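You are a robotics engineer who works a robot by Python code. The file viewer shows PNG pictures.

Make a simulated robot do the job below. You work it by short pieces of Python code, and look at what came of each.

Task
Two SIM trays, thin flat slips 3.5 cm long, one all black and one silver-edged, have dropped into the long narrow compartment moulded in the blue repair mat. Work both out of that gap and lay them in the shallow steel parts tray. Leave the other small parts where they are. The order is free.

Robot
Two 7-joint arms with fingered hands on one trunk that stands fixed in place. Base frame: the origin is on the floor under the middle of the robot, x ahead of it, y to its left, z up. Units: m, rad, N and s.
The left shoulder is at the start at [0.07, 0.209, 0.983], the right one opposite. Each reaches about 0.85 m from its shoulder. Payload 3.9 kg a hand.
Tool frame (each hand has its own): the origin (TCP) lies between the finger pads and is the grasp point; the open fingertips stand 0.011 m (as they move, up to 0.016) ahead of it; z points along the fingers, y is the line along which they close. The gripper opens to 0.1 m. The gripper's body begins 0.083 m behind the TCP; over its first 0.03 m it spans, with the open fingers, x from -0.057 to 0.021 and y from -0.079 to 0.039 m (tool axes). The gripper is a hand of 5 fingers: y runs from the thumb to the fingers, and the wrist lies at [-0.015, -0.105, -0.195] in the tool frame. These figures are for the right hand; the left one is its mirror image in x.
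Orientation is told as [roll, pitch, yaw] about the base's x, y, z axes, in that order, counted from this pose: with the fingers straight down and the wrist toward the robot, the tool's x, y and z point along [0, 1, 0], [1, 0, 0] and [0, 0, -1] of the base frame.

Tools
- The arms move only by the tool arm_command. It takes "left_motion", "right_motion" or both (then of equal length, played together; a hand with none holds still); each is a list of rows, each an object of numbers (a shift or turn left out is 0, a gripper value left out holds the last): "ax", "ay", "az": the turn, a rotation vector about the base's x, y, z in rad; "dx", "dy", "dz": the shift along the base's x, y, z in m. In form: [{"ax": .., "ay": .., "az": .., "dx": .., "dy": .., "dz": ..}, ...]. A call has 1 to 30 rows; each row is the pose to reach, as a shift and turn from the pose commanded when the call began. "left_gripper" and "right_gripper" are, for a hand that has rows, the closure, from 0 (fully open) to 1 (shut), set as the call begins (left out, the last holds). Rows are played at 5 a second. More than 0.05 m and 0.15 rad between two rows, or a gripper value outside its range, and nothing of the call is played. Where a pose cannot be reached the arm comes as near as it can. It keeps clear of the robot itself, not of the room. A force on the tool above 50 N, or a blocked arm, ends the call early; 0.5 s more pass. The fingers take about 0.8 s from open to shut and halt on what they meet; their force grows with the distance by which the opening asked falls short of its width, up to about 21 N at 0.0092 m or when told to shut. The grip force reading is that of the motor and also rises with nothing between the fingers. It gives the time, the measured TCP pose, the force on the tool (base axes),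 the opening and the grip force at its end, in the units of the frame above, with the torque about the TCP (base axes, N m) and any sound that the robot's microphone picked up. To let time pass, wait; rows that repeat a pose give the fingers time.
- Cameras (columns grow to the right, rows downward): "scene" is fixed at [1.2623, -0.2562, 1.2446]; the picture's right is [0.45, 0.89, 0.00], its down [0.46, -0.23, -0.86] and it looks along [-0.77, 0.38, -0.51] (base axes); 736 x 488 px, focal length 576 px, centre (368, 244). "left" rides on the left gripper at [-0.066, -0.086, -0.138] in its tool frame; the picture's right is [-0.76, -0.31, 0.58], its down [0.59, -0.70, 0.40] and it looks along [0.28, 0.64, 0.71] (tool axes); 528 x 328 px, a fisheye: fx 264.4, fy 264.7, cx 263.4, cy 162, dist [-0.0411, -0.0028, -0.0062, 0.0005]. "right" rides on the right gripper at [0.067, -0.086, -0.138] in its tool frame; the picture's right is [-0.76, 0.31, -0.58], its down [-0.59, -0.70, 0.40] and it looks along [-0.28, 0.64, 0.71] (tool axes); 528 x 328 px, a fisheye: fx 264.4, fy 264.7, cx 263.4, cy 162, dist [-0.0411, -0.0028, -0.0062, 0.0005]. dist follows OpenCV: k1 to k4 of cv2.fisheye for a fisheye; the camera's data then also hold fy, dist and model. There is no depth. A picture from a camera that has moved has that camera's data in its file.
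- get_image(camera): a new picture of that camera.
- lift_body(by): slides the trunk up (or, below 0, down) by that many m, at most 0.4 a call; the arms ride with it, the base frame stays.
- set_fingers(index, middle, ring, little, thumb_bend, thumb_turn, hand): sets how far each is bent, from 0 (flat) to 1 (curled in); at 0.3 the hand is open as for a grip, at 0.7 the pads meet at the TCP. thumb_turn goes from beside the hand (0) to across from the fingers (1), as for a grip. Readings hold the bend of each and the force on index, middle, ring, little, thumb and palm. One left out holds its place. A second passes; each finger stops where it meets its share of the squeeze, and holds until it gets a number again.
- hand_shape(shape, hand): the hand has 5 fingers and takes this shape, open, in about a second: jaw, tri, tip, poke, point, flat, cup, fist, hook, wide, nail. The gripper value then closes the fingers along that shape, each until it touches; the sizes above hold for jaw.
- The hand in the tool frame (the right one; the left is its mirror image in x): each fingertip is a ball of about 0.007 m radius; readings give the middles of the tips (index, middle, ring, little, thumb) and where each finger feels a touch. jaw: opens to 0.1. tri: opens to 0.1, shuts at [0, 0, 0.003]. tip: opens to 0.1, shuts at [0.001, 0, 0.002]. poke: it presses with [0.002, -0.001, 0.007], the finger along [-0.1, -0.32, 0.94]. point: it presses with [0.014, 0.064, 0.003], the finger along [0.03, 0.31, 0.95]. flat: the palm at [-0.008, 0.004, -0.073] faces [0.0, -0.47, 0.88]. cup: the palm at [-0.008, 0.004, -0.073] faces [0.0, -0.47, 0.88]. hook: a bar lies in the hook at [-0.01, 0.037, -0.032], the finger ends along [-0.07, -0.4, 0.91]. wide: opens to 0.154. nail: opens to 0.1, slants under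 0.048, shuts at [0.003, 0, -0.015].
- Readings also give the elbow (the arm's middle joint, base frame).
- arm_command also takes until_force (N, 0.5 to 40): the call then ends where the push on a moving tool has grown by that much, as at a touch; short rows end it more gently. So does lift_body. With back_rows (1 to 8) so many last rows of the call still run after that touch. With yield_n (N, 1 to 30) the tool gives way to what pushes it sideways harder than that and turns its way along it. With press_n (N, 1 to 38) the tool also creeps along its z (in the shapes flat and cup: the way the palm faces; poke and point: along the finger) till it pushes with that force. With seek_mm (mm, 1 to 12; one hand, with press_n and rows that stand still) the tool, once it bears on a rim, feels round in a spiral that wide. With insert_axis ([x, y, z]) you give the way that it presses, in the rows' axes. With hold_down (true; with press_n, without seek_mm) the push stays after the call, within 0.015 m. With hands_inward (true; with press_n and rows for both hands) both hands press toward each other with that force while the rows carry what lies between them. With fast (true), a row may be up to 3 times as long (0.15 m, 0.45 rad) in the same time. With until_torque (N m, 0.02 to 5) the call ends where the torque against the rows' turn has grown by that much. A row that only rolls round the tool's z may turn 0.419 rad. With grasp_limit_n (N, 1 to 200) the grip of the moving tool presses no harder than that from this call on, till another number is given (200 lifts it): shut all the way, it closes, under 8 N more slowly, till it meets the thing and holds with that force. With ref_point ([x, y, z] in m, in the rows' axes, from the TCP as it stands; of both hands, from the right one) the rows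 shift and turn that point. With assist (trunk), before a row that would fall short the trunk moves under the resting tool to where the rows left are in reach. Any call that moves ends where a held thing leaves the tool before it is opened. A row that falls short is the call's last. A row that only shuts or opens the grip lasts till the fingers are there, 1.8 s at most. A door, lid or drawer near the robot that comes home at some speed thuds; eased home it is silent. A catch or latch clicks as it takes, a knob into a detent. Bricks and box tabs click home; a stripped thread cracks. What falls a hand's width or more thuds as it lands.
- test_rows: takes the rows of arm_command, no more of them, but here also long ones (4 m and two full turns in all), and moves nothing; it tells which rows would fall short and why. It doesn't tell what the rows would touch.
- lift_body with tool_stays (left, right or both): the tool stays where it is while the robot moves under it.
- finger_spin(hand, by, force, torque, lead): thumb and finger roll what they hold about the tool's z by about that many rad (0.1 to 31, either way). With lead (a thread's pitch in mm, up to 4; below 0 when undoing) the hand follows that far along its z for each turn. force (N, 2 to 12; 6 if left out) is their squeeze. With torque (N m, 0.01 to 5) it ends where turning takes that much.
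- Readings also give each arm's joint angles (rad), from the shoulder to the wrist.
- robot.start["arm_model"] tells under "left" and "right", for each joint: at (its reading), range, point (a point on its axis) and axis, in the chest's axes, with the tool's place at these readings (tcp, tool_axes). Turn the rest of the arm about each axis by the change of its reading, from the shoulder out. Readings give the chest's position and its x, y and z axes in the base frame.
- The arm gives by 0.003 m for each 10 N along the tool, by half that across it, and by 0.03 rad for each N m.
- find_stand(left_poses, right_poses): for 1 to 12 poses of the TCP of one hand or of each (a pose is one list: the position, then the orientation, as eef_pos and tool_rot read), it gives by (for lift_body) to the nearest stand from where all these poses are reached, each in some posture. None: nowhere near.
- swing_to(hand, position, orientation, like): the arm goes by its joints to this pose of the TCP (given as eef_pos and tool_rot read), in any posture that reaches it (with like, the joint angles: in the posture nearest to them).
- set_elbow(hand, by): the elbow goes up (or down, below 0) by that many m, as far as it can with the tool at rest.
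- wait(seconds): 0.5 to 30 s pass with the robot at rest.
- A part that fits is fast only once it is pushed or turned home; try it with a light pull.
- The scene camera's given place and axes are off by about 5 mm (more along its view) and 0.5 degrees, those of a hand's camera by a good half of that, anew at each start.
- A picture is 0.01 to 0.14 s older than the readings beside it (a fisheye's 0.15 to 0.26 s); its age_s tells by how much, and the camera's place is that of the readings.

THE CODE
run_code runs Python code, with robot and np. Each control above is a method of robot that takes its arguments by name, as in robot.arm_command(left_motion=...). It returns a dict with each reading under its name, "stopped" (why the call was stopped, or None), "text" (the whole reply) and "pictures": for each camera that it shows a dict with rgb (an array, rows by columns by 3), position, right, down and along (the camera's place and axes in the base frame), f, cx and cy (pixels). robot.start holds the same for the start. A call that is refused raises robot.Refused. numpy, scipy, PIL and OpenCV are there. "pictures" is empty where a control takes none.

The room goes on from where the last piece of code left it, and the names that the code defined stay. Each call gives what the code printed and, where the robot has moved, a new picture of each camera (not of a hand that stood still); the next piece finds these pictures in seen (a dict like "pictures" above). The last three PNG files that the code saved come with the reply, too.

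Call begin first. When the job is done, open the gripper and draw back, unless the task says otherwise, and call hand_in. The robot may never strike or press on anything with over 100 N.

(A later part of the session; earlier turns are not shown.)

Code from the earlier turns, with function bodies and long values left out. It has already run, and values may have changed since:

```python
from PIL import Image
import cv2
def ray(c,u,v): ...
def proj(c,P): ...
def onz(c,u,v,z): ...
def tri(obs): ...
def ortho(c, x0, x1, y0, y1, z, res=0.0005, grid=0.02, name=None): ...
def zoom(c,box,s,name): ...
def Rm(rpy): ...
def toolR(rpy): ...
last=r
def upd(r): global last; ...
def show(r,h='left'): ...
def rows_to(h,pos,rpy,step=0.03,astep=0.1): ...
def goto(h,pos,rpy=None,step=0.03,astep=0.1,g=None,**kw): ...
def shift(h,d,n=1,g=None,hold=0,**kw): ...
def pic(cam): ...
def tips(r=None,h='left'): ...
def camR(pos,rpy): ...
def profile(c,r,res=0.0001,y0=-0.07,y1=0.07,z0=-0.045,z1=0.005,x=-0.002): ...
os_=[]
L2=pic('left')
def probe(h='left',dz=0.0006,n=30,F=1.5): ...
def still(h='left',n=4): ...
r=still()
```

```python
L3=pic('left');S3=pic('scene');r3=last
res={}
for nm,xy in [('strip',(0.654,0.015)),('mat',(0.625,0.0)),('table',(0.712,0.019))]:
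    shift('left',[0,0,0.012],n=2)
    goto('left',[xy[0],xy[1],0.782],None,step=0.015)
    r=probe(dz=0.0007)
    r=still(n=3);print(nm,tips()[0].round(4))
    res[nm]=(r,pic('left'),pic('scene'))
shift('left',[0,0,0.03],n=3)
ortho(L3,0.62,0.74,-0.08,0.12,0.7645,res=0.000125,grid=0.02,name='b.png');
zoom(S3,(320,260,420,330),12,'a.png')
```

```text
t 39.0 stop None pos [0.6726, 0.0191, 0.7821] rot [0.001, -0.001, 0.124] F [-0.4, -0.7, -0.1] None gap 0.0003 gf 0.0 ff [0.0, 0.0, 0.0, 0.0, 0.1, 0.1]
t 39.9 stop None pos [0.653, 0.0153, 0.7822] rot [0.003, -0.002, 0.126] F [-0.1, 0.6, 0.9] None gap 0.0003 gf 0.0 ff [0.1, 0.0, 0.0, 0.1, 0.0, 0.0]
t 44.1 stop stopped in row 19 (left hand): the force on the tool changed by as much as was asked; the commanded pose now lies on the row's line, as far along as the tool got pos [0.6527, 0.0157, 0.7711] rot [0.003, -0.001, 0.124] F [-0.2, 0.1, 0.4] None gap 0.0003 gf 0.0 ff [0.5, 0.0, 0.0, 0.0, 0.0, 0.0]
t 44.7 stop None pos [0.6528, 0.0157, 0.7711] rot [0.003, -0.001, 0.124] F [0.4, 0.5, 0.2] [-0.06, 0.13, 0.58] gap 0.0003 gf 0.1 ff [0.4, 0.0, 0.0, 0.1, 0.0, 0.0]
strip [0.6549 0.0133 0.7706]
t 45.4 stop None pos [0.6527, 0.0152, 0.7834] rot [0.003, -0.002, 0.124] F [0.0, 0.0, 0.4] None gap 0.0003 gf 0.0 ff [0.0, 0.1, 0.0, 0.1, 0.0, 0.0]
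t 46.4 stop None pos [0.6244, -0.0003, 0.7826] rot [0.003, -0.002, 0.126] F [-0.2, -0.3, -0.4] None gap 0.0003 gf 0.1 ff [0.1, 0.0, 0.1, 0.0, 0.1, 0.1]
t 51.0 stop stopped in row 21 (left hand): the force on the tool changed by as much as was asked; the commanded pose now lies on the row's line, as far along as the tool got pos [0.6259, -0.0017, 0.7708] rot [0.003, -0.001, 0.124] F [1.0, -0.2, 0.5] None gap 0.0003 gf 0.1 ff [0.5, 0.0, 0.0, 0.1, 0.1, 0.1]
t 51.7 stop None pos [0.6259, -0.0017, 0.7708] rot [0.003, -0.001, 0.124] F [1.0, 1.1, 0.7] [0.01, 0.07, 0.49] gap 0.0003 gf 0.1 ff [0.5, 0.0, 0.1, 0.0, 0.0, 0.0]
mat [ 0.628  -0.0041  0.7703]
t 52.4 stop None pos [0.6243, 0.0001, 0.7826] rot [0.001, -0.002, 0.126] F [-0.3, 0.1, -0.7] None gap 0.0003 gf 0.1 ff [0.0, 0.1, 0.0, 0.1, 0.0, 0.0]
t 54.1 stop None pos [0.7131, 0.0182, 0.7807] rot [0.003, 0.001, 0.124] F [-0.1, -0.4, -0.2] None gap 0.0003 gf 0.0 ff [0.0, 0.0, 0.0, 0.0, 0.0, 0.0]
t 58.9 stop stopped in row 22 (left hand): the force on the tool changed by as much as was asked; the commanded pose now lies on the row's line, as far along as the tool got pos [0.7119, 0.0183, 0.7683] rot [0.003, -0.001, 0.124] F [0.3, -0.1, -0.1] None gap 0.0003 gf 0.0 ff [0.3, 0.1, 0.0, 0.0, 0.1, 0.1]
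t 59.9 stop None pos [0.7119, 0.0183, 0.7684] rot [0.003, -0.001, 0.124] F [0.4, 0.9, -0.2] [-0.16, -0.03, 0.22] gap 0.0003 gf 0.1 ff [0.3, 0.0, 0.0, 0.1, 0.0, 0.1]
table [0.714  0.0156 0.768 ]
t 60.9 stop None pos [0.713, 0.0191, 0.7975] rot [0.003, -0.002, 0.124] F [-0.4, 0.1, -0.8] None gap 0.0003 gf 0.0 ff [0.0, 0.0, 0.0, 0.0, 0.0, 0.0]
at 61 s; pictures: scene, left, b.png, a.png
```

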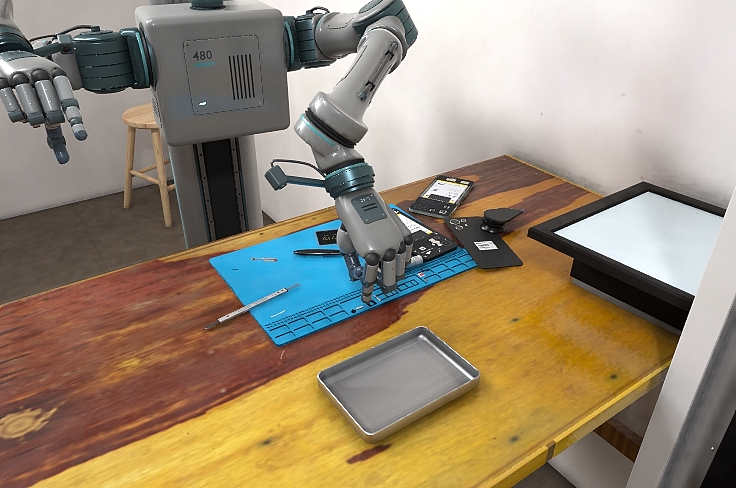

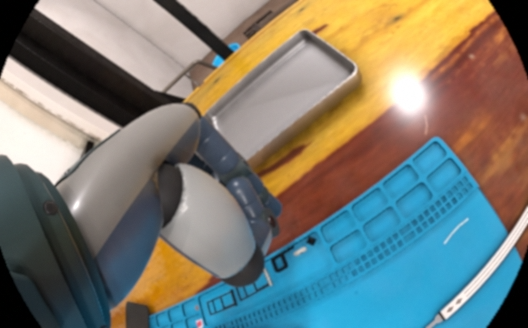

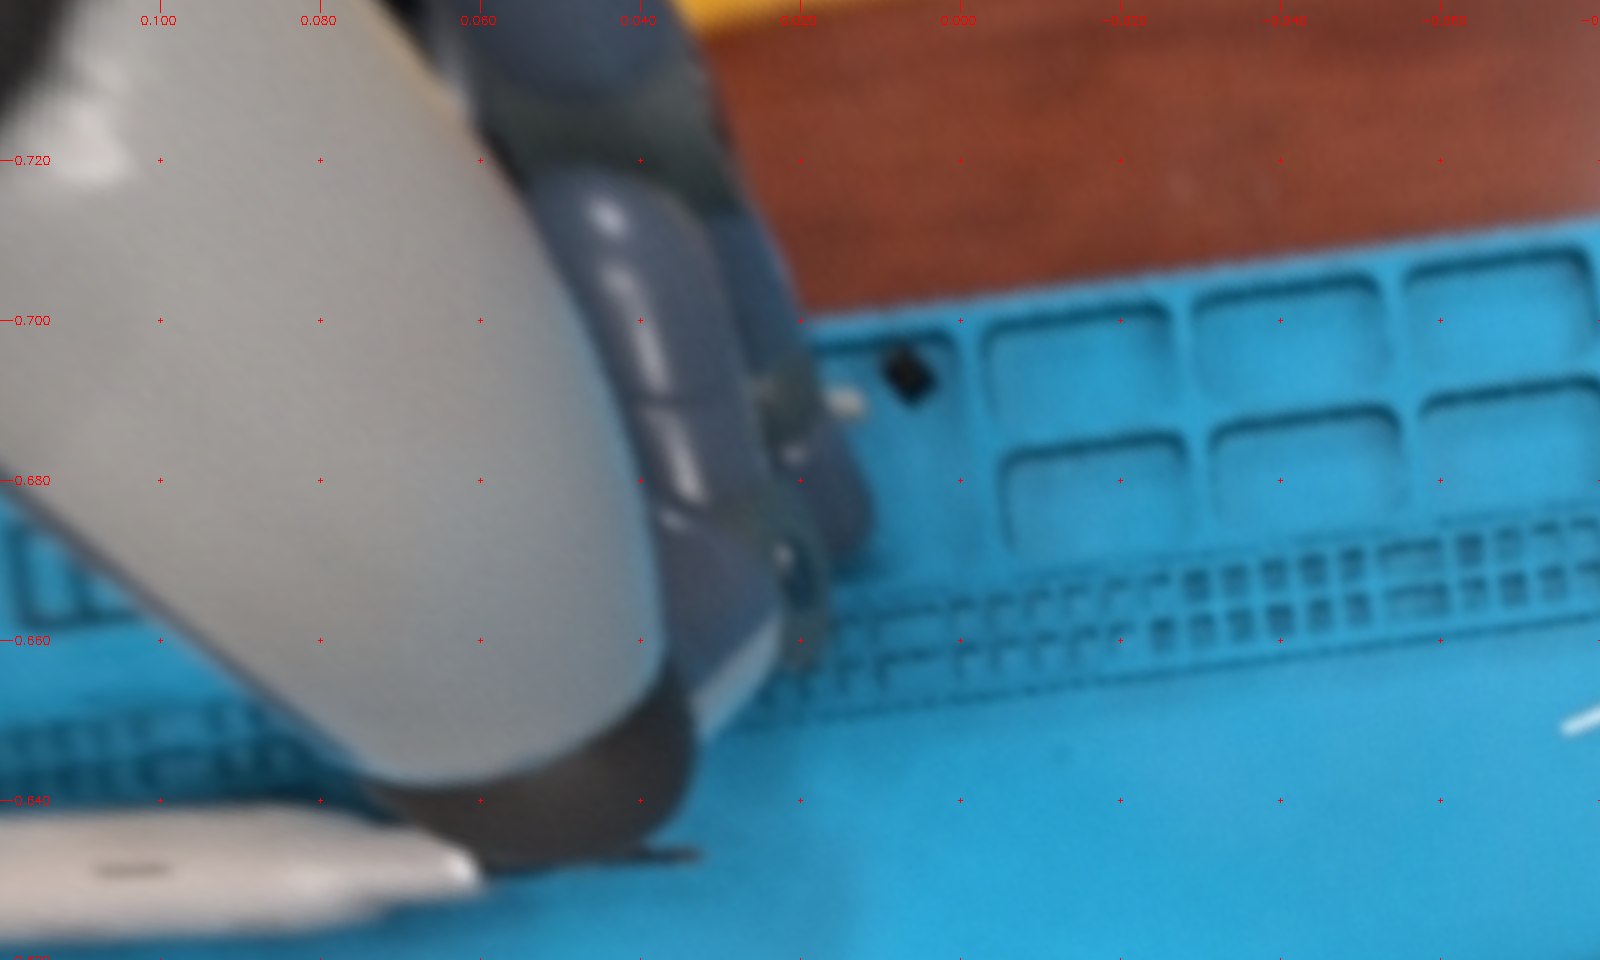

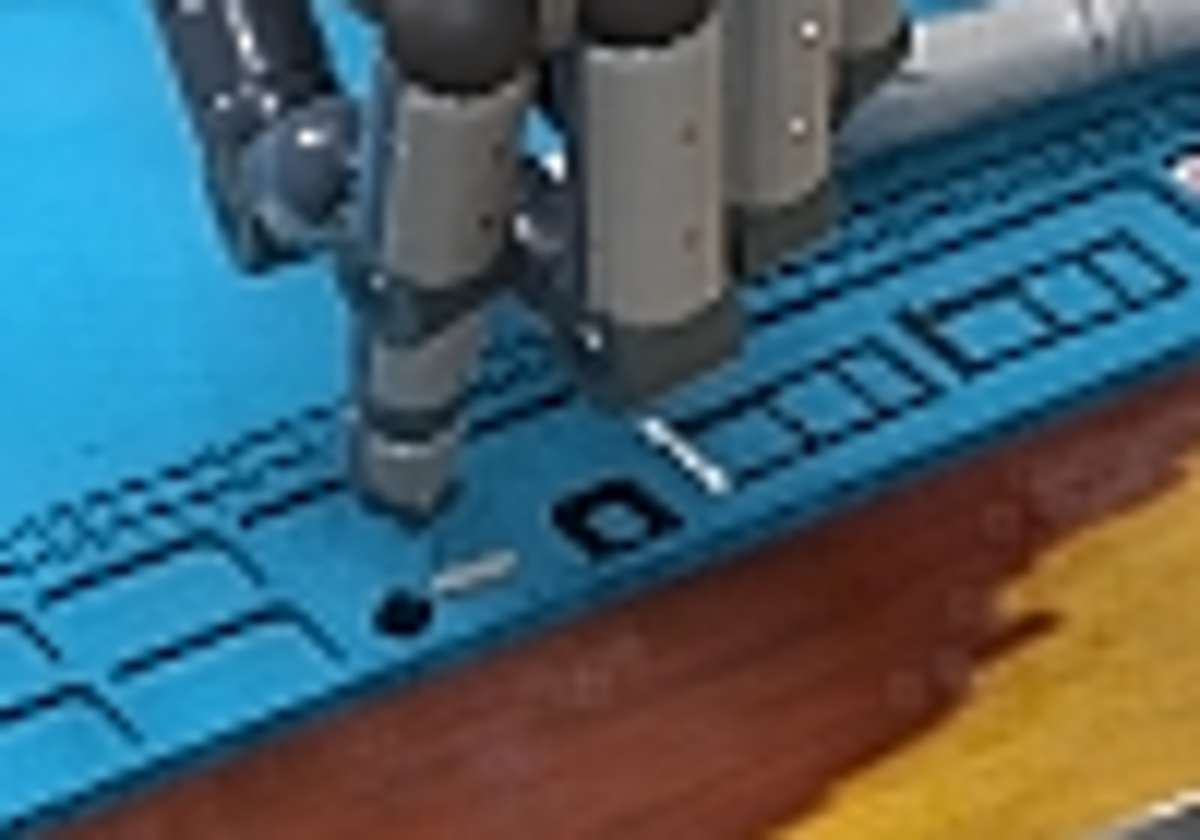

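```python
goto('left',[0.68,0.06,0.83],[0,0,0.13])
r=upd(robot.hand_shape(shape='nail',hand='left'))
def overlay(c,r,box,s,pts=(),rad=(0.006,0.007)):
    im=np.array(Image.fromarray(c['rgb']).crop(box).resize(((box[2]-box[0])*s,(box[3]-box[1])*s),Image.BICUBIC))
    f=lambda uv:(int(round((uv[0]+0.5-box[0])*s)),int(round((uv[1]+0.5-box[1])*s)))
    T=tips(r)
    for i,ra in zip((0,4),rad):
        uv=proj(c,T[i]);d=np.linalg.norm(T[i]-c['position'])
        cv2.circle(im,f(uv),int(c['f']*ra/d*s),(0,255,0),1);cv2.drawMarker(im,f(uv),(0,255,0),cv2.MARKER_CROSS,8,1)
    for P in pts: cv2.drawMarker(im,f(proj(c,P)),(255,0,0),cv2.MARKER_CROSS,8,1)
    return im
ims=[]
for g in (0.6,0.75,0.85):
    r=shift('left',[0,0,0],g=g,hold=3);c=pic('left');ims.append(overlay(c,r,(220,140,300,270),7));print(r['left_fingertips'])
L4=c;r4=r
Image.fromarray(np.hstack(ims)).save('a.png')
ortho(L4,0.62,0.74,-0.04,0.16,0.7645,res=0.000125,grid=0.02,name='b.png');
```

```text
t 62.0 stop None pos [0.6786, 0.0596, 0.8297] rot [0.004, -0.004, 0.136] F [1.0, -0.3, 0.0] None gap 0.0003 gf 0.2 ff [0.0, 0.0, 0.0, 0.1, 0.1, 0.0]
t 64.8 stop None pos [0.6785, 0.0596, 0.8298] rot [0.004, -0.003, 0.136] F [0.1, 0.5, 1.0] [-0.02, 0.06, -0.05] gap 0.0397 gf 0.1 ff [0.1, 0.0, 0.0, 0.0, 0.1, 0.0]
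[[-0.0023, 0.0266, -0.0135], [0.0082, -0.0121, -0.0321], [0.0242, -0.0177, -0.0416], [0.0341, -0.0161, -0.0484], [-0.0009, -0.0273, -0.0141]]
t 66.4 stop None pos [0.6785, 0.0596, 0.8298] rot [0.004, -0.003, 0.136] F [0.6, 0.1, -0.2] [-0.21, -0.09, 0.04] gap 0.0256 gf 0.0 ff [0.0, 0.0, 0.0, 0.0, 0.0, 0.1]
[[-0.0032, 0.0203, -0.0141], [0.0082, -0.0121, -0.0321], [0.0242, -0.0177, -0.0416], [0.0341, -0.0161, -0.0484], [-0.0014, -0.0201, -0.0146]]
t 68.0 stop None pos [0.6785, 0.0596, 0.8298] rot [0.004, -0.003, 0.136] F [0.6, 0.4, 0.4] [-0.31, 0.09, 0.15] gap 0.015 gf 0.0 ff [0.0, 0.1, 0.1, 0.0, 0.0, 0.0]
[[-0.004, 0.0156, -0.0136], [0.0096, -0.0113, -0.0322], [0.0242, -0.0177, -0.0416], [0.0341, -0.0161, -0.0484], [-0.0031, -0.0159, -0.0151]]
at 68 s; pictures: scene, left, a.png, b.png
```

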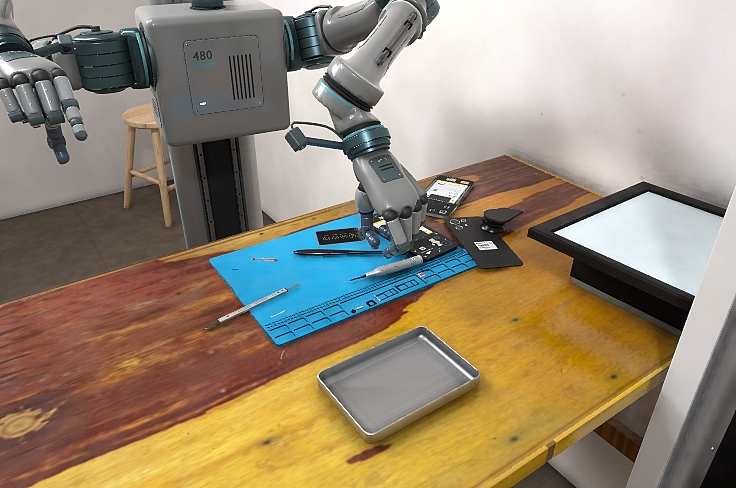

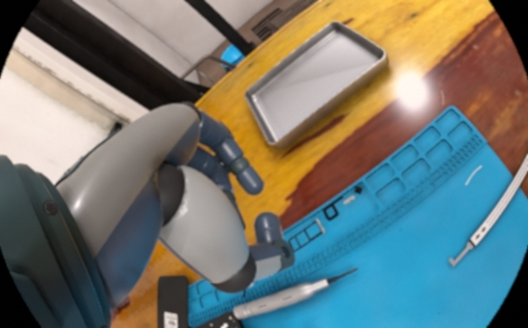

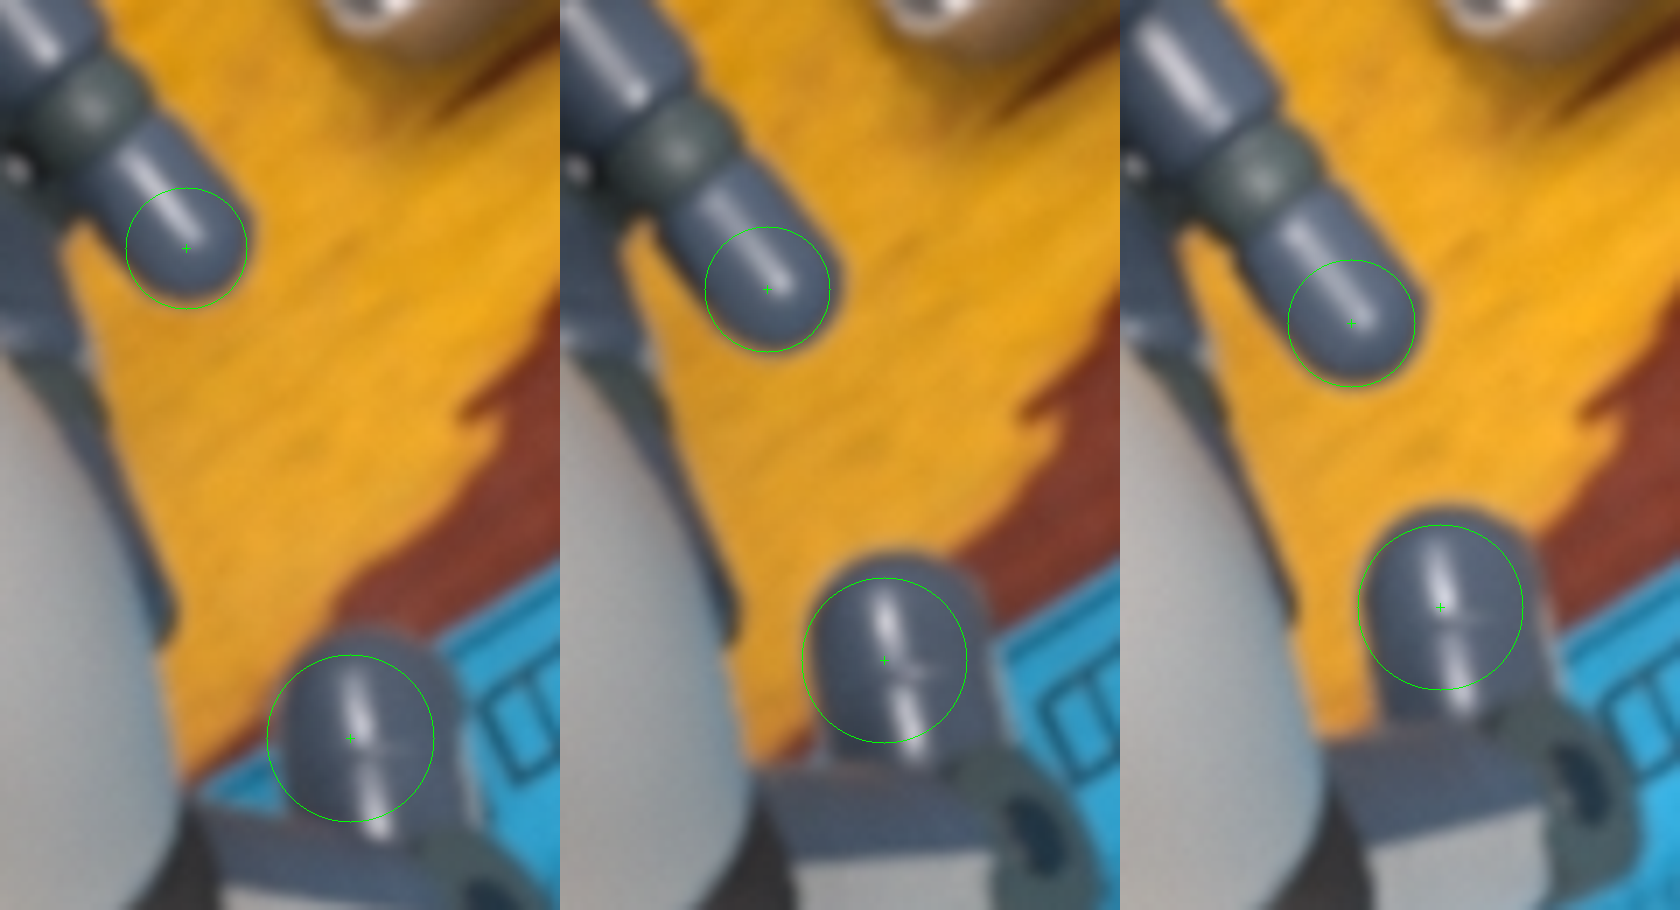

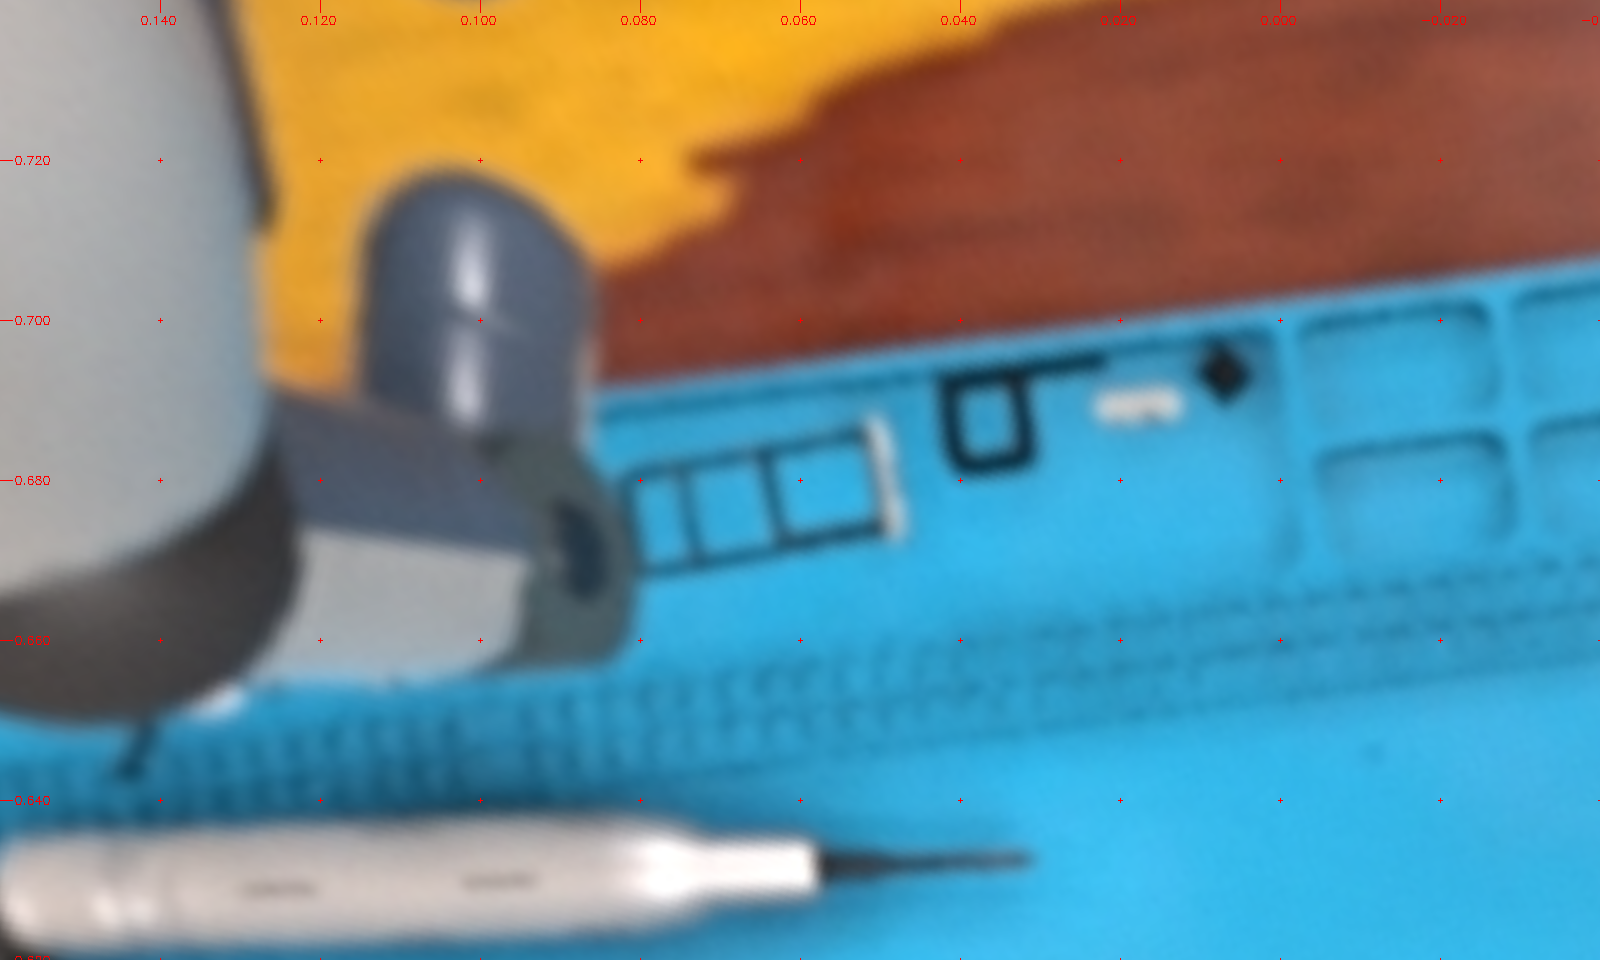

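```python
r=goto('left',[0.6747,0.0650,0.80],[0,0,0.17],step=0.015,g=0.87)
r=goto('left',[0.6747,0.0650,0.772],[0,0,0.17],step=0.007)
r=still(n=3)
print(tips().round(4),r['left_fingertips'])
c=pic('left');L5=c;r5=r
Image.fromarray(overlay(c,r,(220,140,360,280),8)).save('a.png')
ortho(c,0.62,0.74,-0.0,0.16,0.7645,res=0.000125,grid=0.01,name='b.png');
zoom(pic('scene'),(330,250,430,320),12,'c.png')
```

```text
t 69.1 stop None pos [0.6762, 0.0654, 0.801] rot [-0.004, 0.002, 0.171] F [0.1, -0.4, -0.4] None gap 0.0126 gf 0.0 ff [0.0, 0.0, 0.0, 0.0, 0.0, 0.1]
t 70.5 stop None pos [0.6762, 0.0655, 0.7713] rot [-0.004, 0.002, 0.171] F [-0.1, 0.2, 0.3] None gap 0.0127 gf 0.1 ff [0.0, 0.1, 0.0, 0.0, 0.0, 0.0]
t 71.2 stop None pos [0.6761, 0.0654, 0.7712] rot [-0.004, 0.002, 0.171] F [0.1, 0.5, 0.2] [-0.19, 0.03, -0.12] gap 0.0127 gf 0.0 ff [0.1, 0.0, 0.1, 0.1, 0.0, 0.1]
[[0.6901 0.0636 0.7867]
 [0.6634 0.0731 0.8034]
 [0.6546 0.0864 0.8127]
 [0.6552 0.0958 0.8201]
 [0.6619 0.061  0.7853]] [[-0.0042, 0.0135, -0.0155], [0.0096, -0.0113, -0.0322], [0.0242, -0.0177, -0.0416], [0.0333, -0.0155, -0.049], [-0.002, -0.0148, -0.0141]]
at 71 s; pictures: scene, left, a.png, b.png, c.png
```

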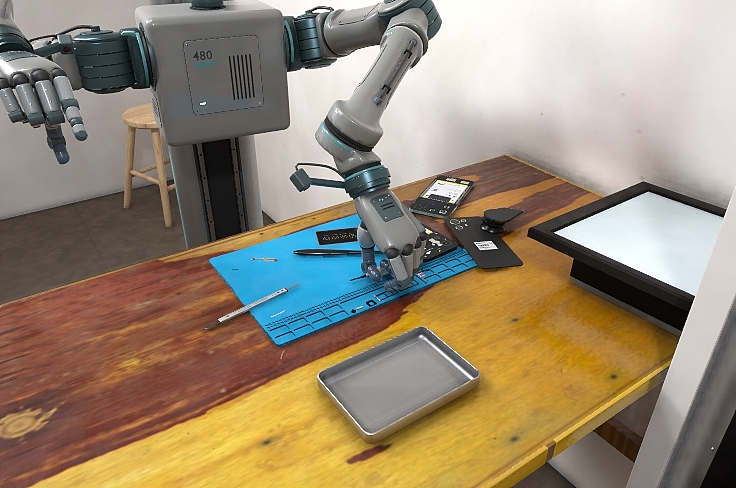

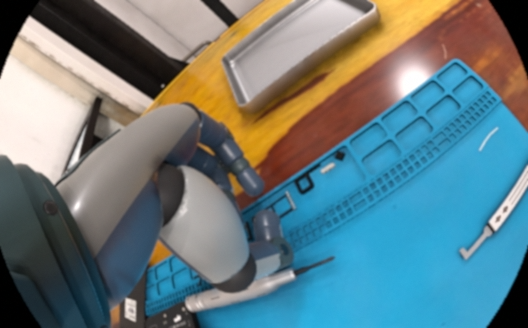

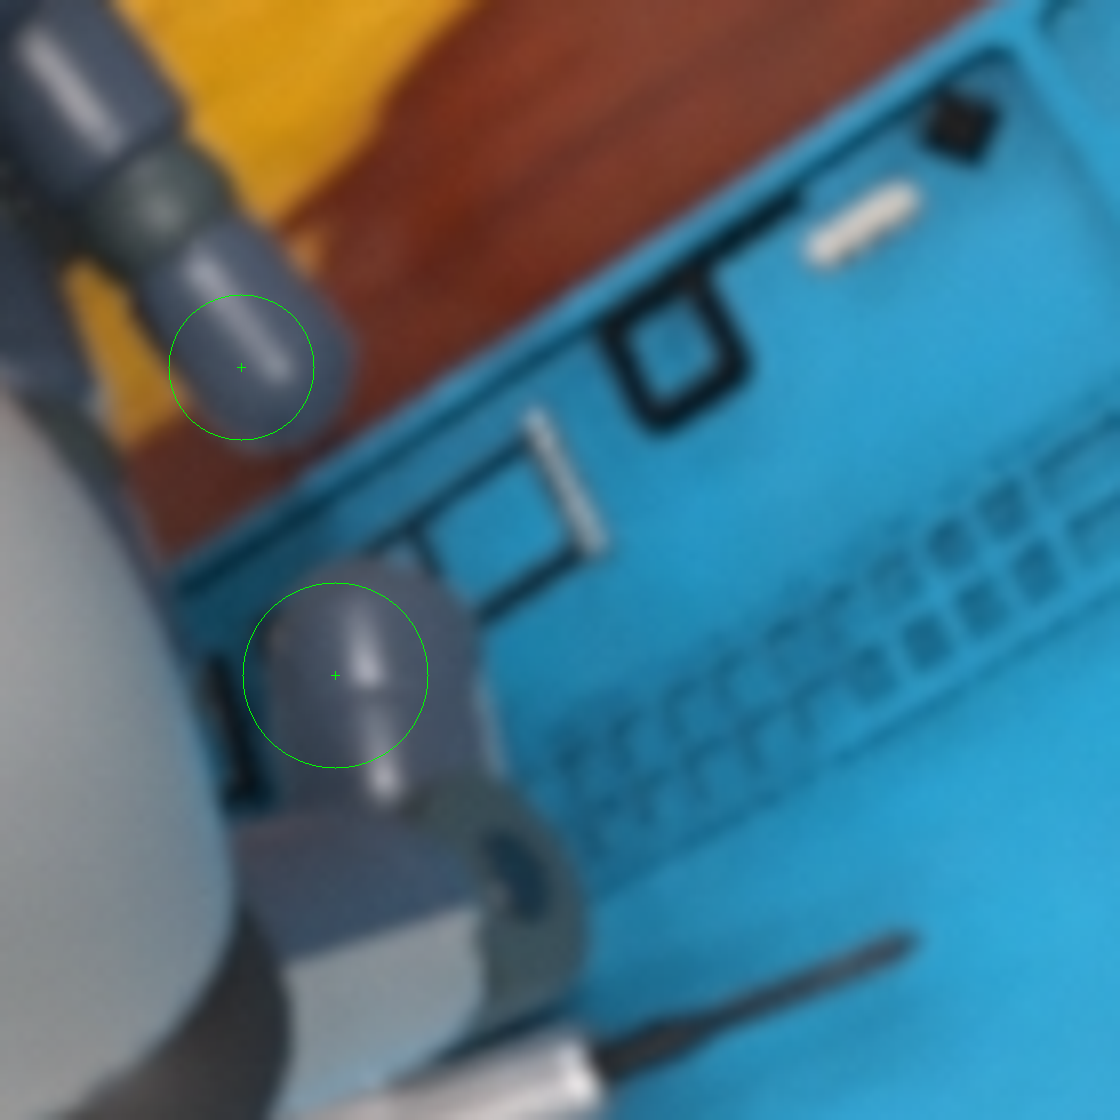

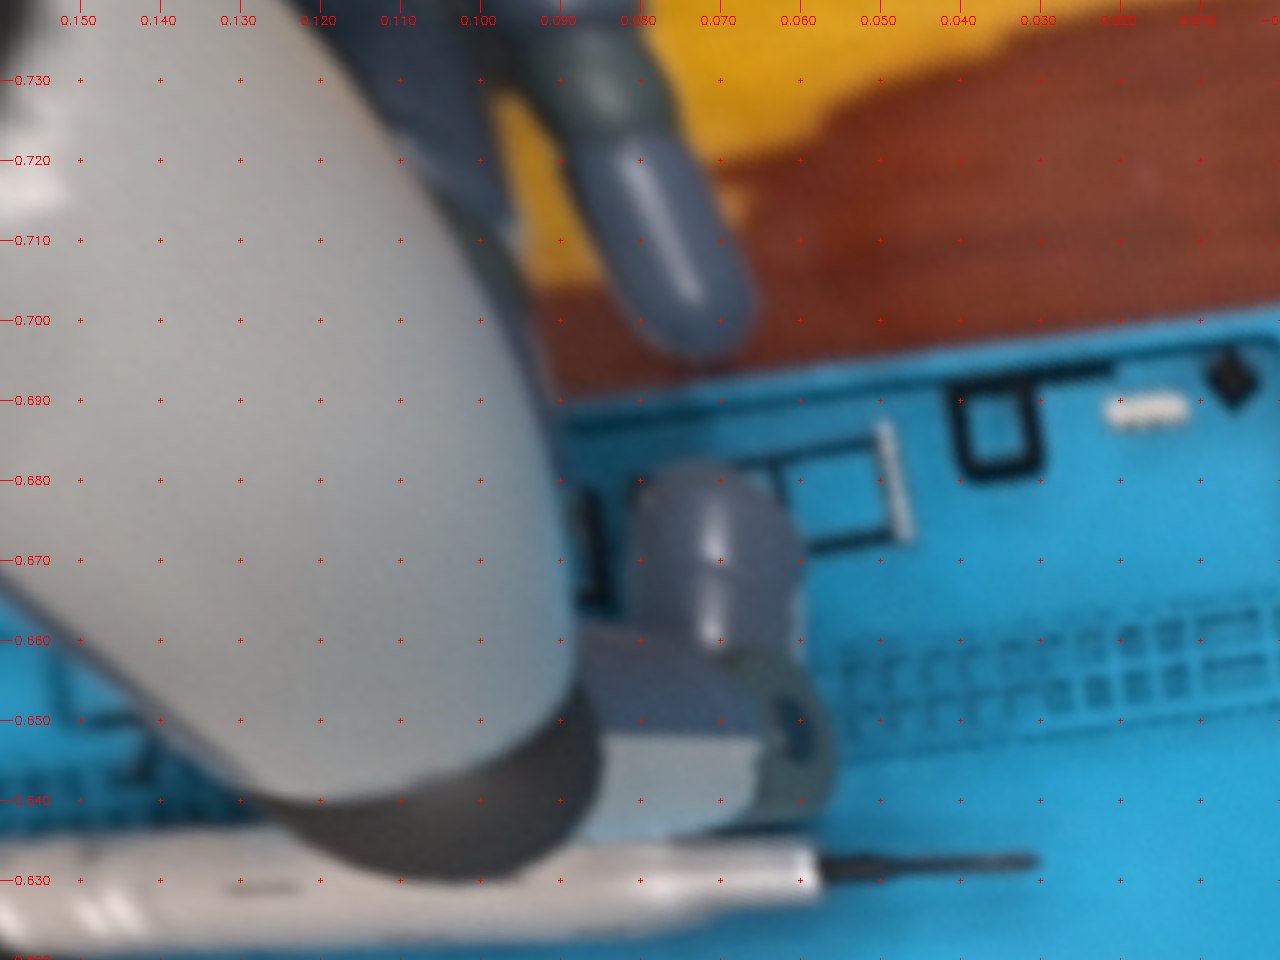

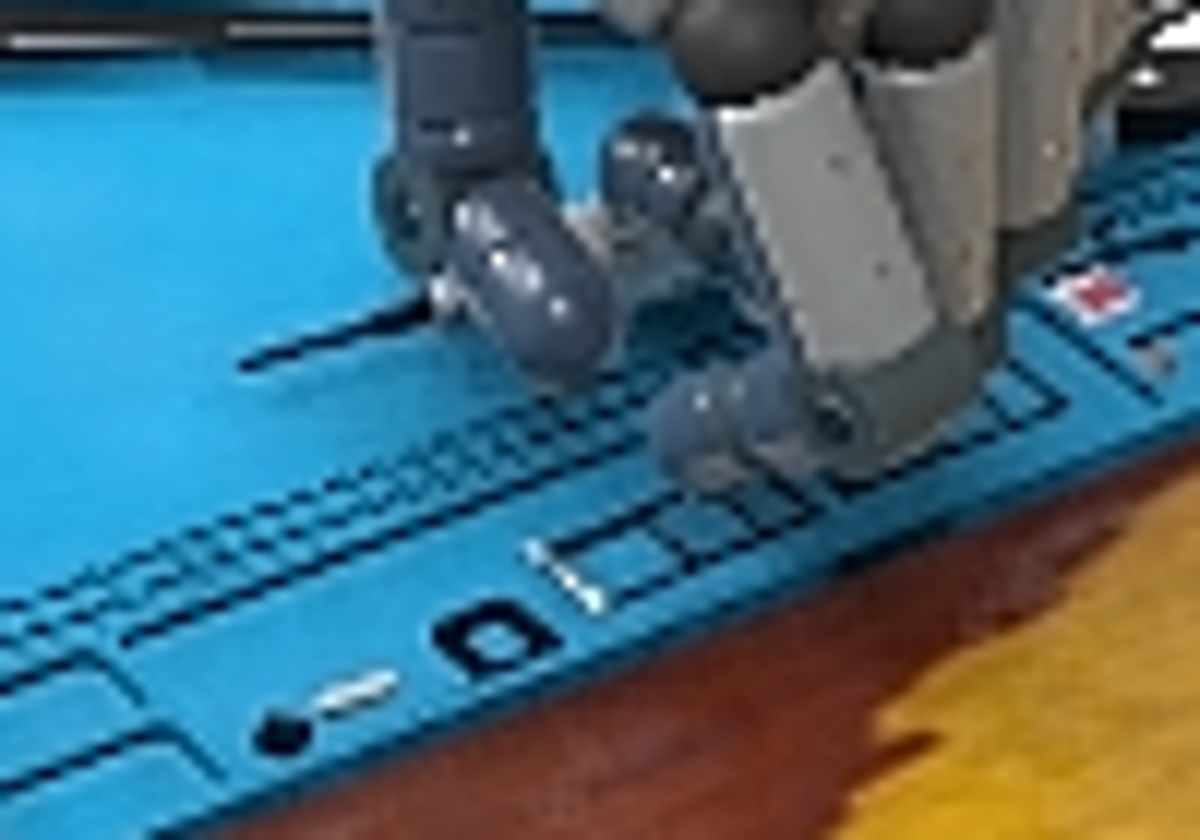

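```python
r=upd(robot.arm_command(left_motion=[dict(dx=-0.0008,dy=-0.005,dz=-0.004,az=0.02),dict(dx=-0.0008,dy=-0.005,dz=-0.008,az=0.02)]));show(r)
r=probe(dz=0.0006,n=18,F=2.0)
r=still(n=3)
print(tips().round(4),r['left_fingertips'])
print(r['text'])
def look(z=0.7645,box=(0.63,0.72,0.01,0.14)):
    c=pic('left')
    Image.fromarray(overlay(c,last,(220,140,360,280),7)).save('a.png')
    ortho(c,*box,z,res=0.000125,grid=0.01,name='b.png')
    zoom(pic('scene'),(330,250,440,320),10,'c.png')
    return c
c=look()
```

```text
t 72.0 stop None pos [0.674, 0.0598, 0.764] rot [0.003, -0.003, 0.188] F [-0.1, -0.4, 0.2] None gap 0.0127 gf 0.1 ff [0.0, 0.0, 0.0, 0.0, 0.0, 0.0]
t 75.3 stop stopped in row 14 (left hand): the force on the tool changed by as much as was asked; the commanded pose now lies on the row's line, as far along as the tool got pos [0.6729, 0.0594, 0.757] rot [0.003, -0.003, 0.188] F [0.4, 0.1, -0.1] None gap 0.0139 gf 0.0 ff [0.0, 0.1, 0.0, 0.0, 0.9, 0.0]
t 75.9 stop None pos [0.673, 0.0594, 0.7572] rot [0.003, -0.003, 0.188] F [1.0, 0.1, 0.8] [0.55, 0.18, 0.69] gap 0.0139 gf 0.0 ff [0.0, 0.0, 0.1, 0.0, 1.2, 0.0]
[[0.687  0.0577 0.7727]
 [0.66   0.0666 0.7894]
 [0.651  0.0797 0.7988]
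 [0.6514 0.089  0.8063]
 [0.6583 0.0548 0.7721]] [[-0.0042, 0.0135, -0.0155], [0.0096, -0.0113, -0.0322], [0.0242, -0.0177, -0.0416], [0.0333, -0.0155, -0.049], [-0.0017, -0.0152, -0.015]]
time: 75.9
left_eef_pos: [0.673, 0.0594, 0.7572]
left_tool_rot: [0.003, -0.003, 0.188]
left_contact_force: [1.0, 0.1, 0.8]
left_mean force: [0.55, 0.18, 0.69]
left_moment: [-0.02, 0.02, 0.01]
left_finger_gap: 0.0139
left_grip_force: 0.0
left_shape: nail
left_bend: [0.74, 0.91, 0.94, 0.96, 0.48, 1.0]
left_finger forces: [0.0, 0.0, 0.1, 0.0, 1.2, 0.0]
left_fingertips: [[-0.0042, 0.0135, -0.0155], [0.0096, -0.0113, -0.0322], [0.0242, -0.0177, -0.0416], [0.0333, -0.0155, -0.049], [-0.0017, -0.0152, -0.015]]
left_touch: [-, -, -, -, [-0.0005, -0.0147, -0.0088]]
left_joint angles: [1.909, 0.33, 0.988, 1.374, 1.002, 1.141, -2.065]
left_elbow: [0.3389, 0.2825, 1.06]
right_eef_pos: [0.5009, -0.281, 0.9821]
right_tool_rot: [-0.006, -0.5, 0.303]
right_contact_force: [0.0, -0.8, 0.2]
right_mean force: [0.26, 0.13, -0.09]
right_moment: [-0.03, 0.01, 0.04]
right_finger_gap: 0.0996
right_grip_force: 0.0
right_shape: nail
right_bend: [0.3, 0.91, 0.93, 0.95, 0.29, 0.98]
right_finger forces: [0.1, 0.0, 0.1, 0.1, 0.0, 0.0]
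right_fingertips: [[0.0011, 0.055, 0.0004], [-0.0091, -0.0121, -0.0319], [-0.024, -0.0157, -0.0396], [-0.0324, -0.0162, -0.0471], [0.0, -0.0581, 0.0032]]
right_joint angles: [1.648, 1.751, 1.904, 2.281, 1.241, 0.922, -3.021]
right_elbow: [0.0454, -0.4968, 0.9902]
left joints allow a turn about the tool's z of: [0.698, -1.222]
trunk travel left (down, up): [-0.625, 0.215]
chest position: [-0.0005, 0.0017, 0.9827]
chest axes: [[1.0, 0.0, 0.0001], [0.0, 1.0, 0.0], [-0.0001, 0.0, 1.0]]
at 76 s; pictures: scene, left, a.png, b.png, c.png
```

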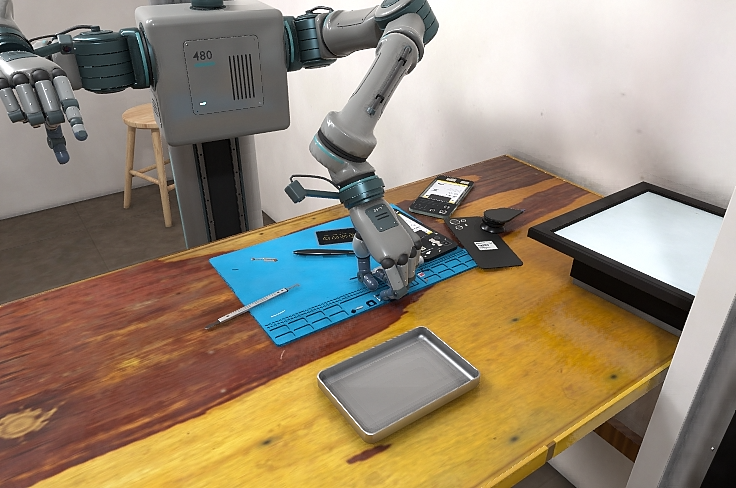

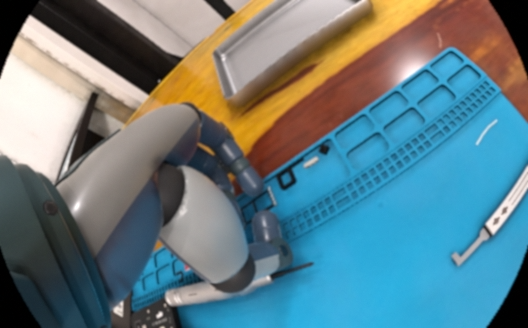

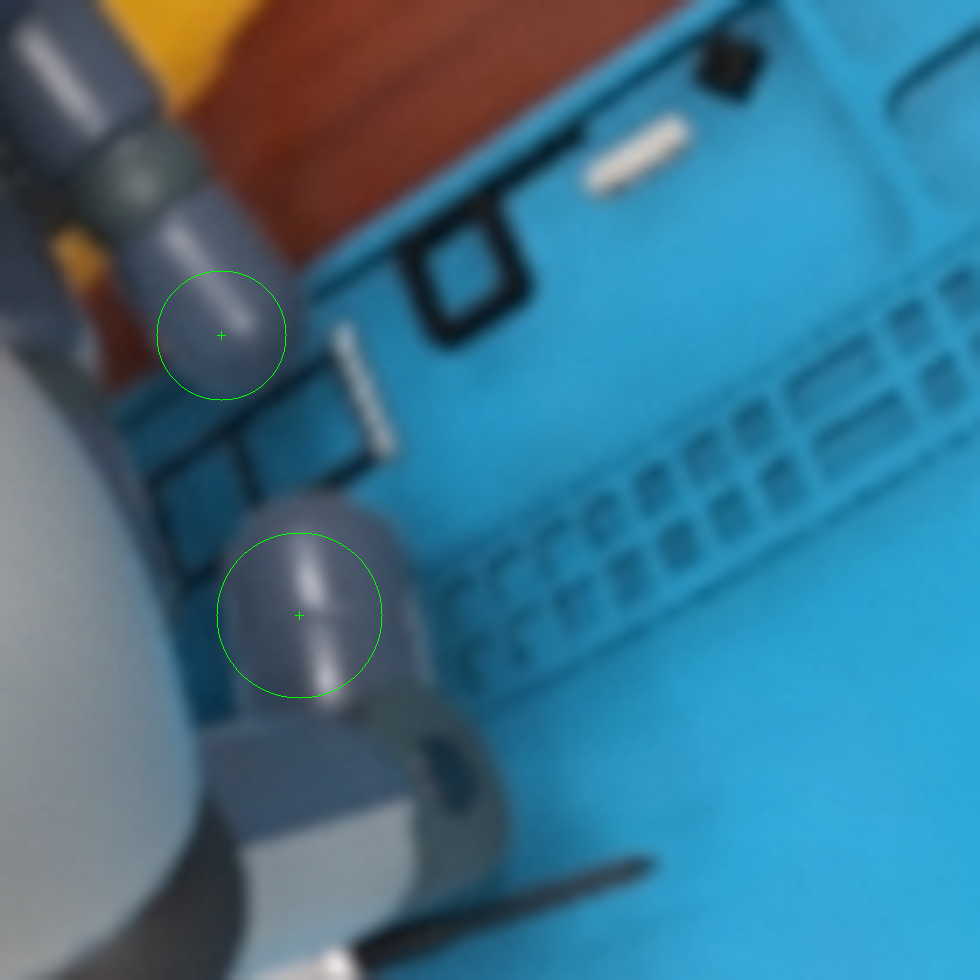

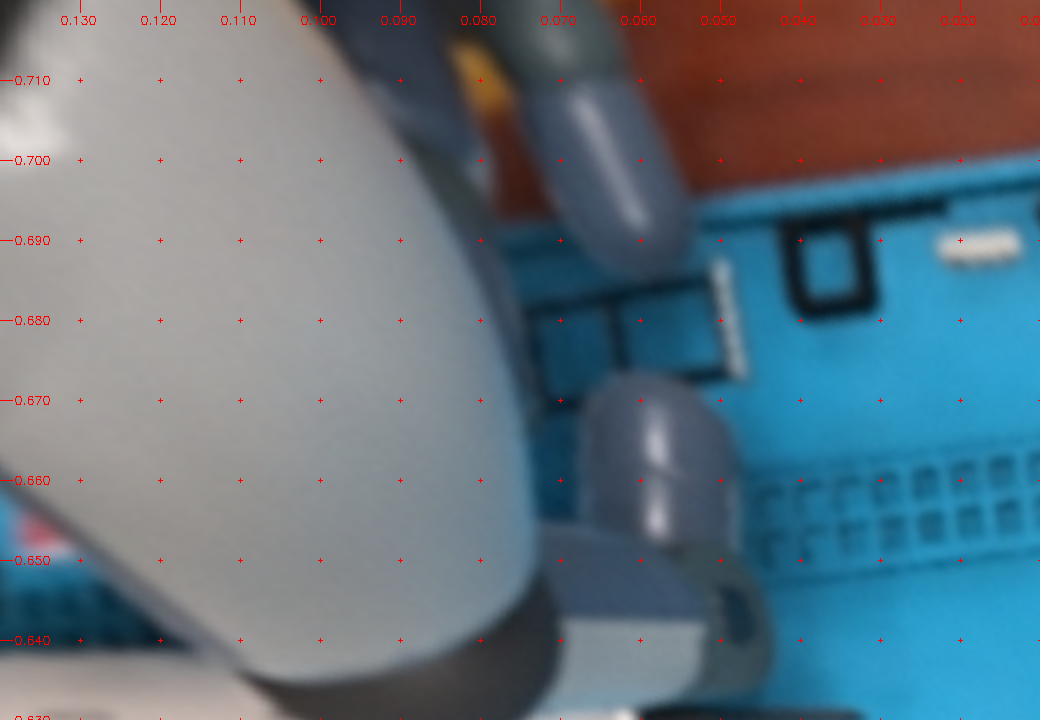

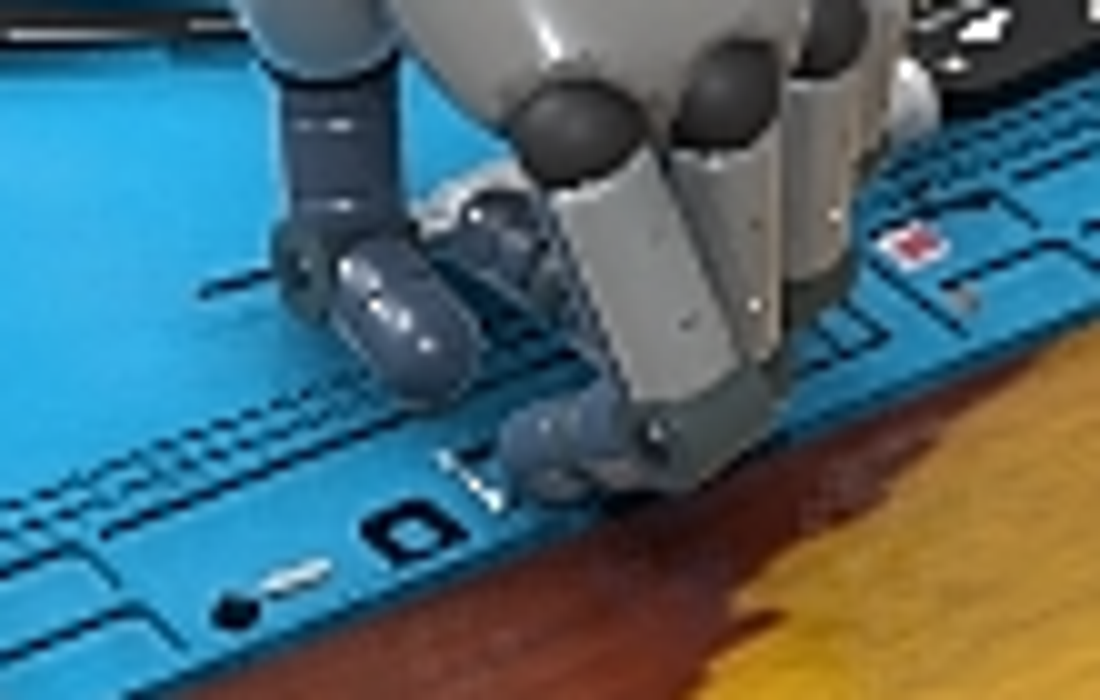

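```python
r=upd(robot.arm_command(left_motion=[dict(dz=0.002),dict(dz=0.002,dx=0.002,dy=0.0004),dict(dz=0.002,dx=0.002,dy=0.0004),dict(dz=0.001,dx=0.002,dy=0.0004),dict(dz=0.0,dx=0.002,dy=0.0004)]));show(r)
r=upd(robot.arm_command(left_motion=[{}]*8,press_n=3));show(r)
print(tips().round(4),r['left_fingertips'],r.get('left_touch'))
c=look()
```

```text
t 77.1 stop None pos [0.6768, 0.0596, 0.7569] rot [0.003, -0.003, 0.188] F [-1.0, -1.0, 1.0] None gap 0.0136 gf 0.1 ff [0.0, 0.0, 0.0, 0.0, 0.8, 0.1]
t 79.1 stop None pos [0.6765, 0.0599, 0.7577] rot [0.003, -0.004, 0.188] F [0.0, -0.3, 2.8] [0.12, 0.19, 2.98] gap 0.0126 gf 0.1 ff [1.0, 0.0, 0.0, 0.1, 2.5, 0.1]
[[0.6914 0.0589 0.7731]
 [0.6635 0.0671 0.7899]
 [0.6544 0.0802 0.7993]
 [0.6549 0.0895 0.8067]
 [0.6632 0.0544 0.773 ]] [[-0.0037, 0.0145, -0.0154], [0.0096, -0.0113, -0.0322], [0.0242, -0.0177, -0.0416], [0.0333, -0.0155, -0.049], [-0.0029, -0.014, -0.0154]] [[-0.0058, 0.0148, -0.0073], None, None, None, [0.0012, -0.0156, -0.0075]]
at 79 s; pictures: scene, a.png, b.png, c.png
```

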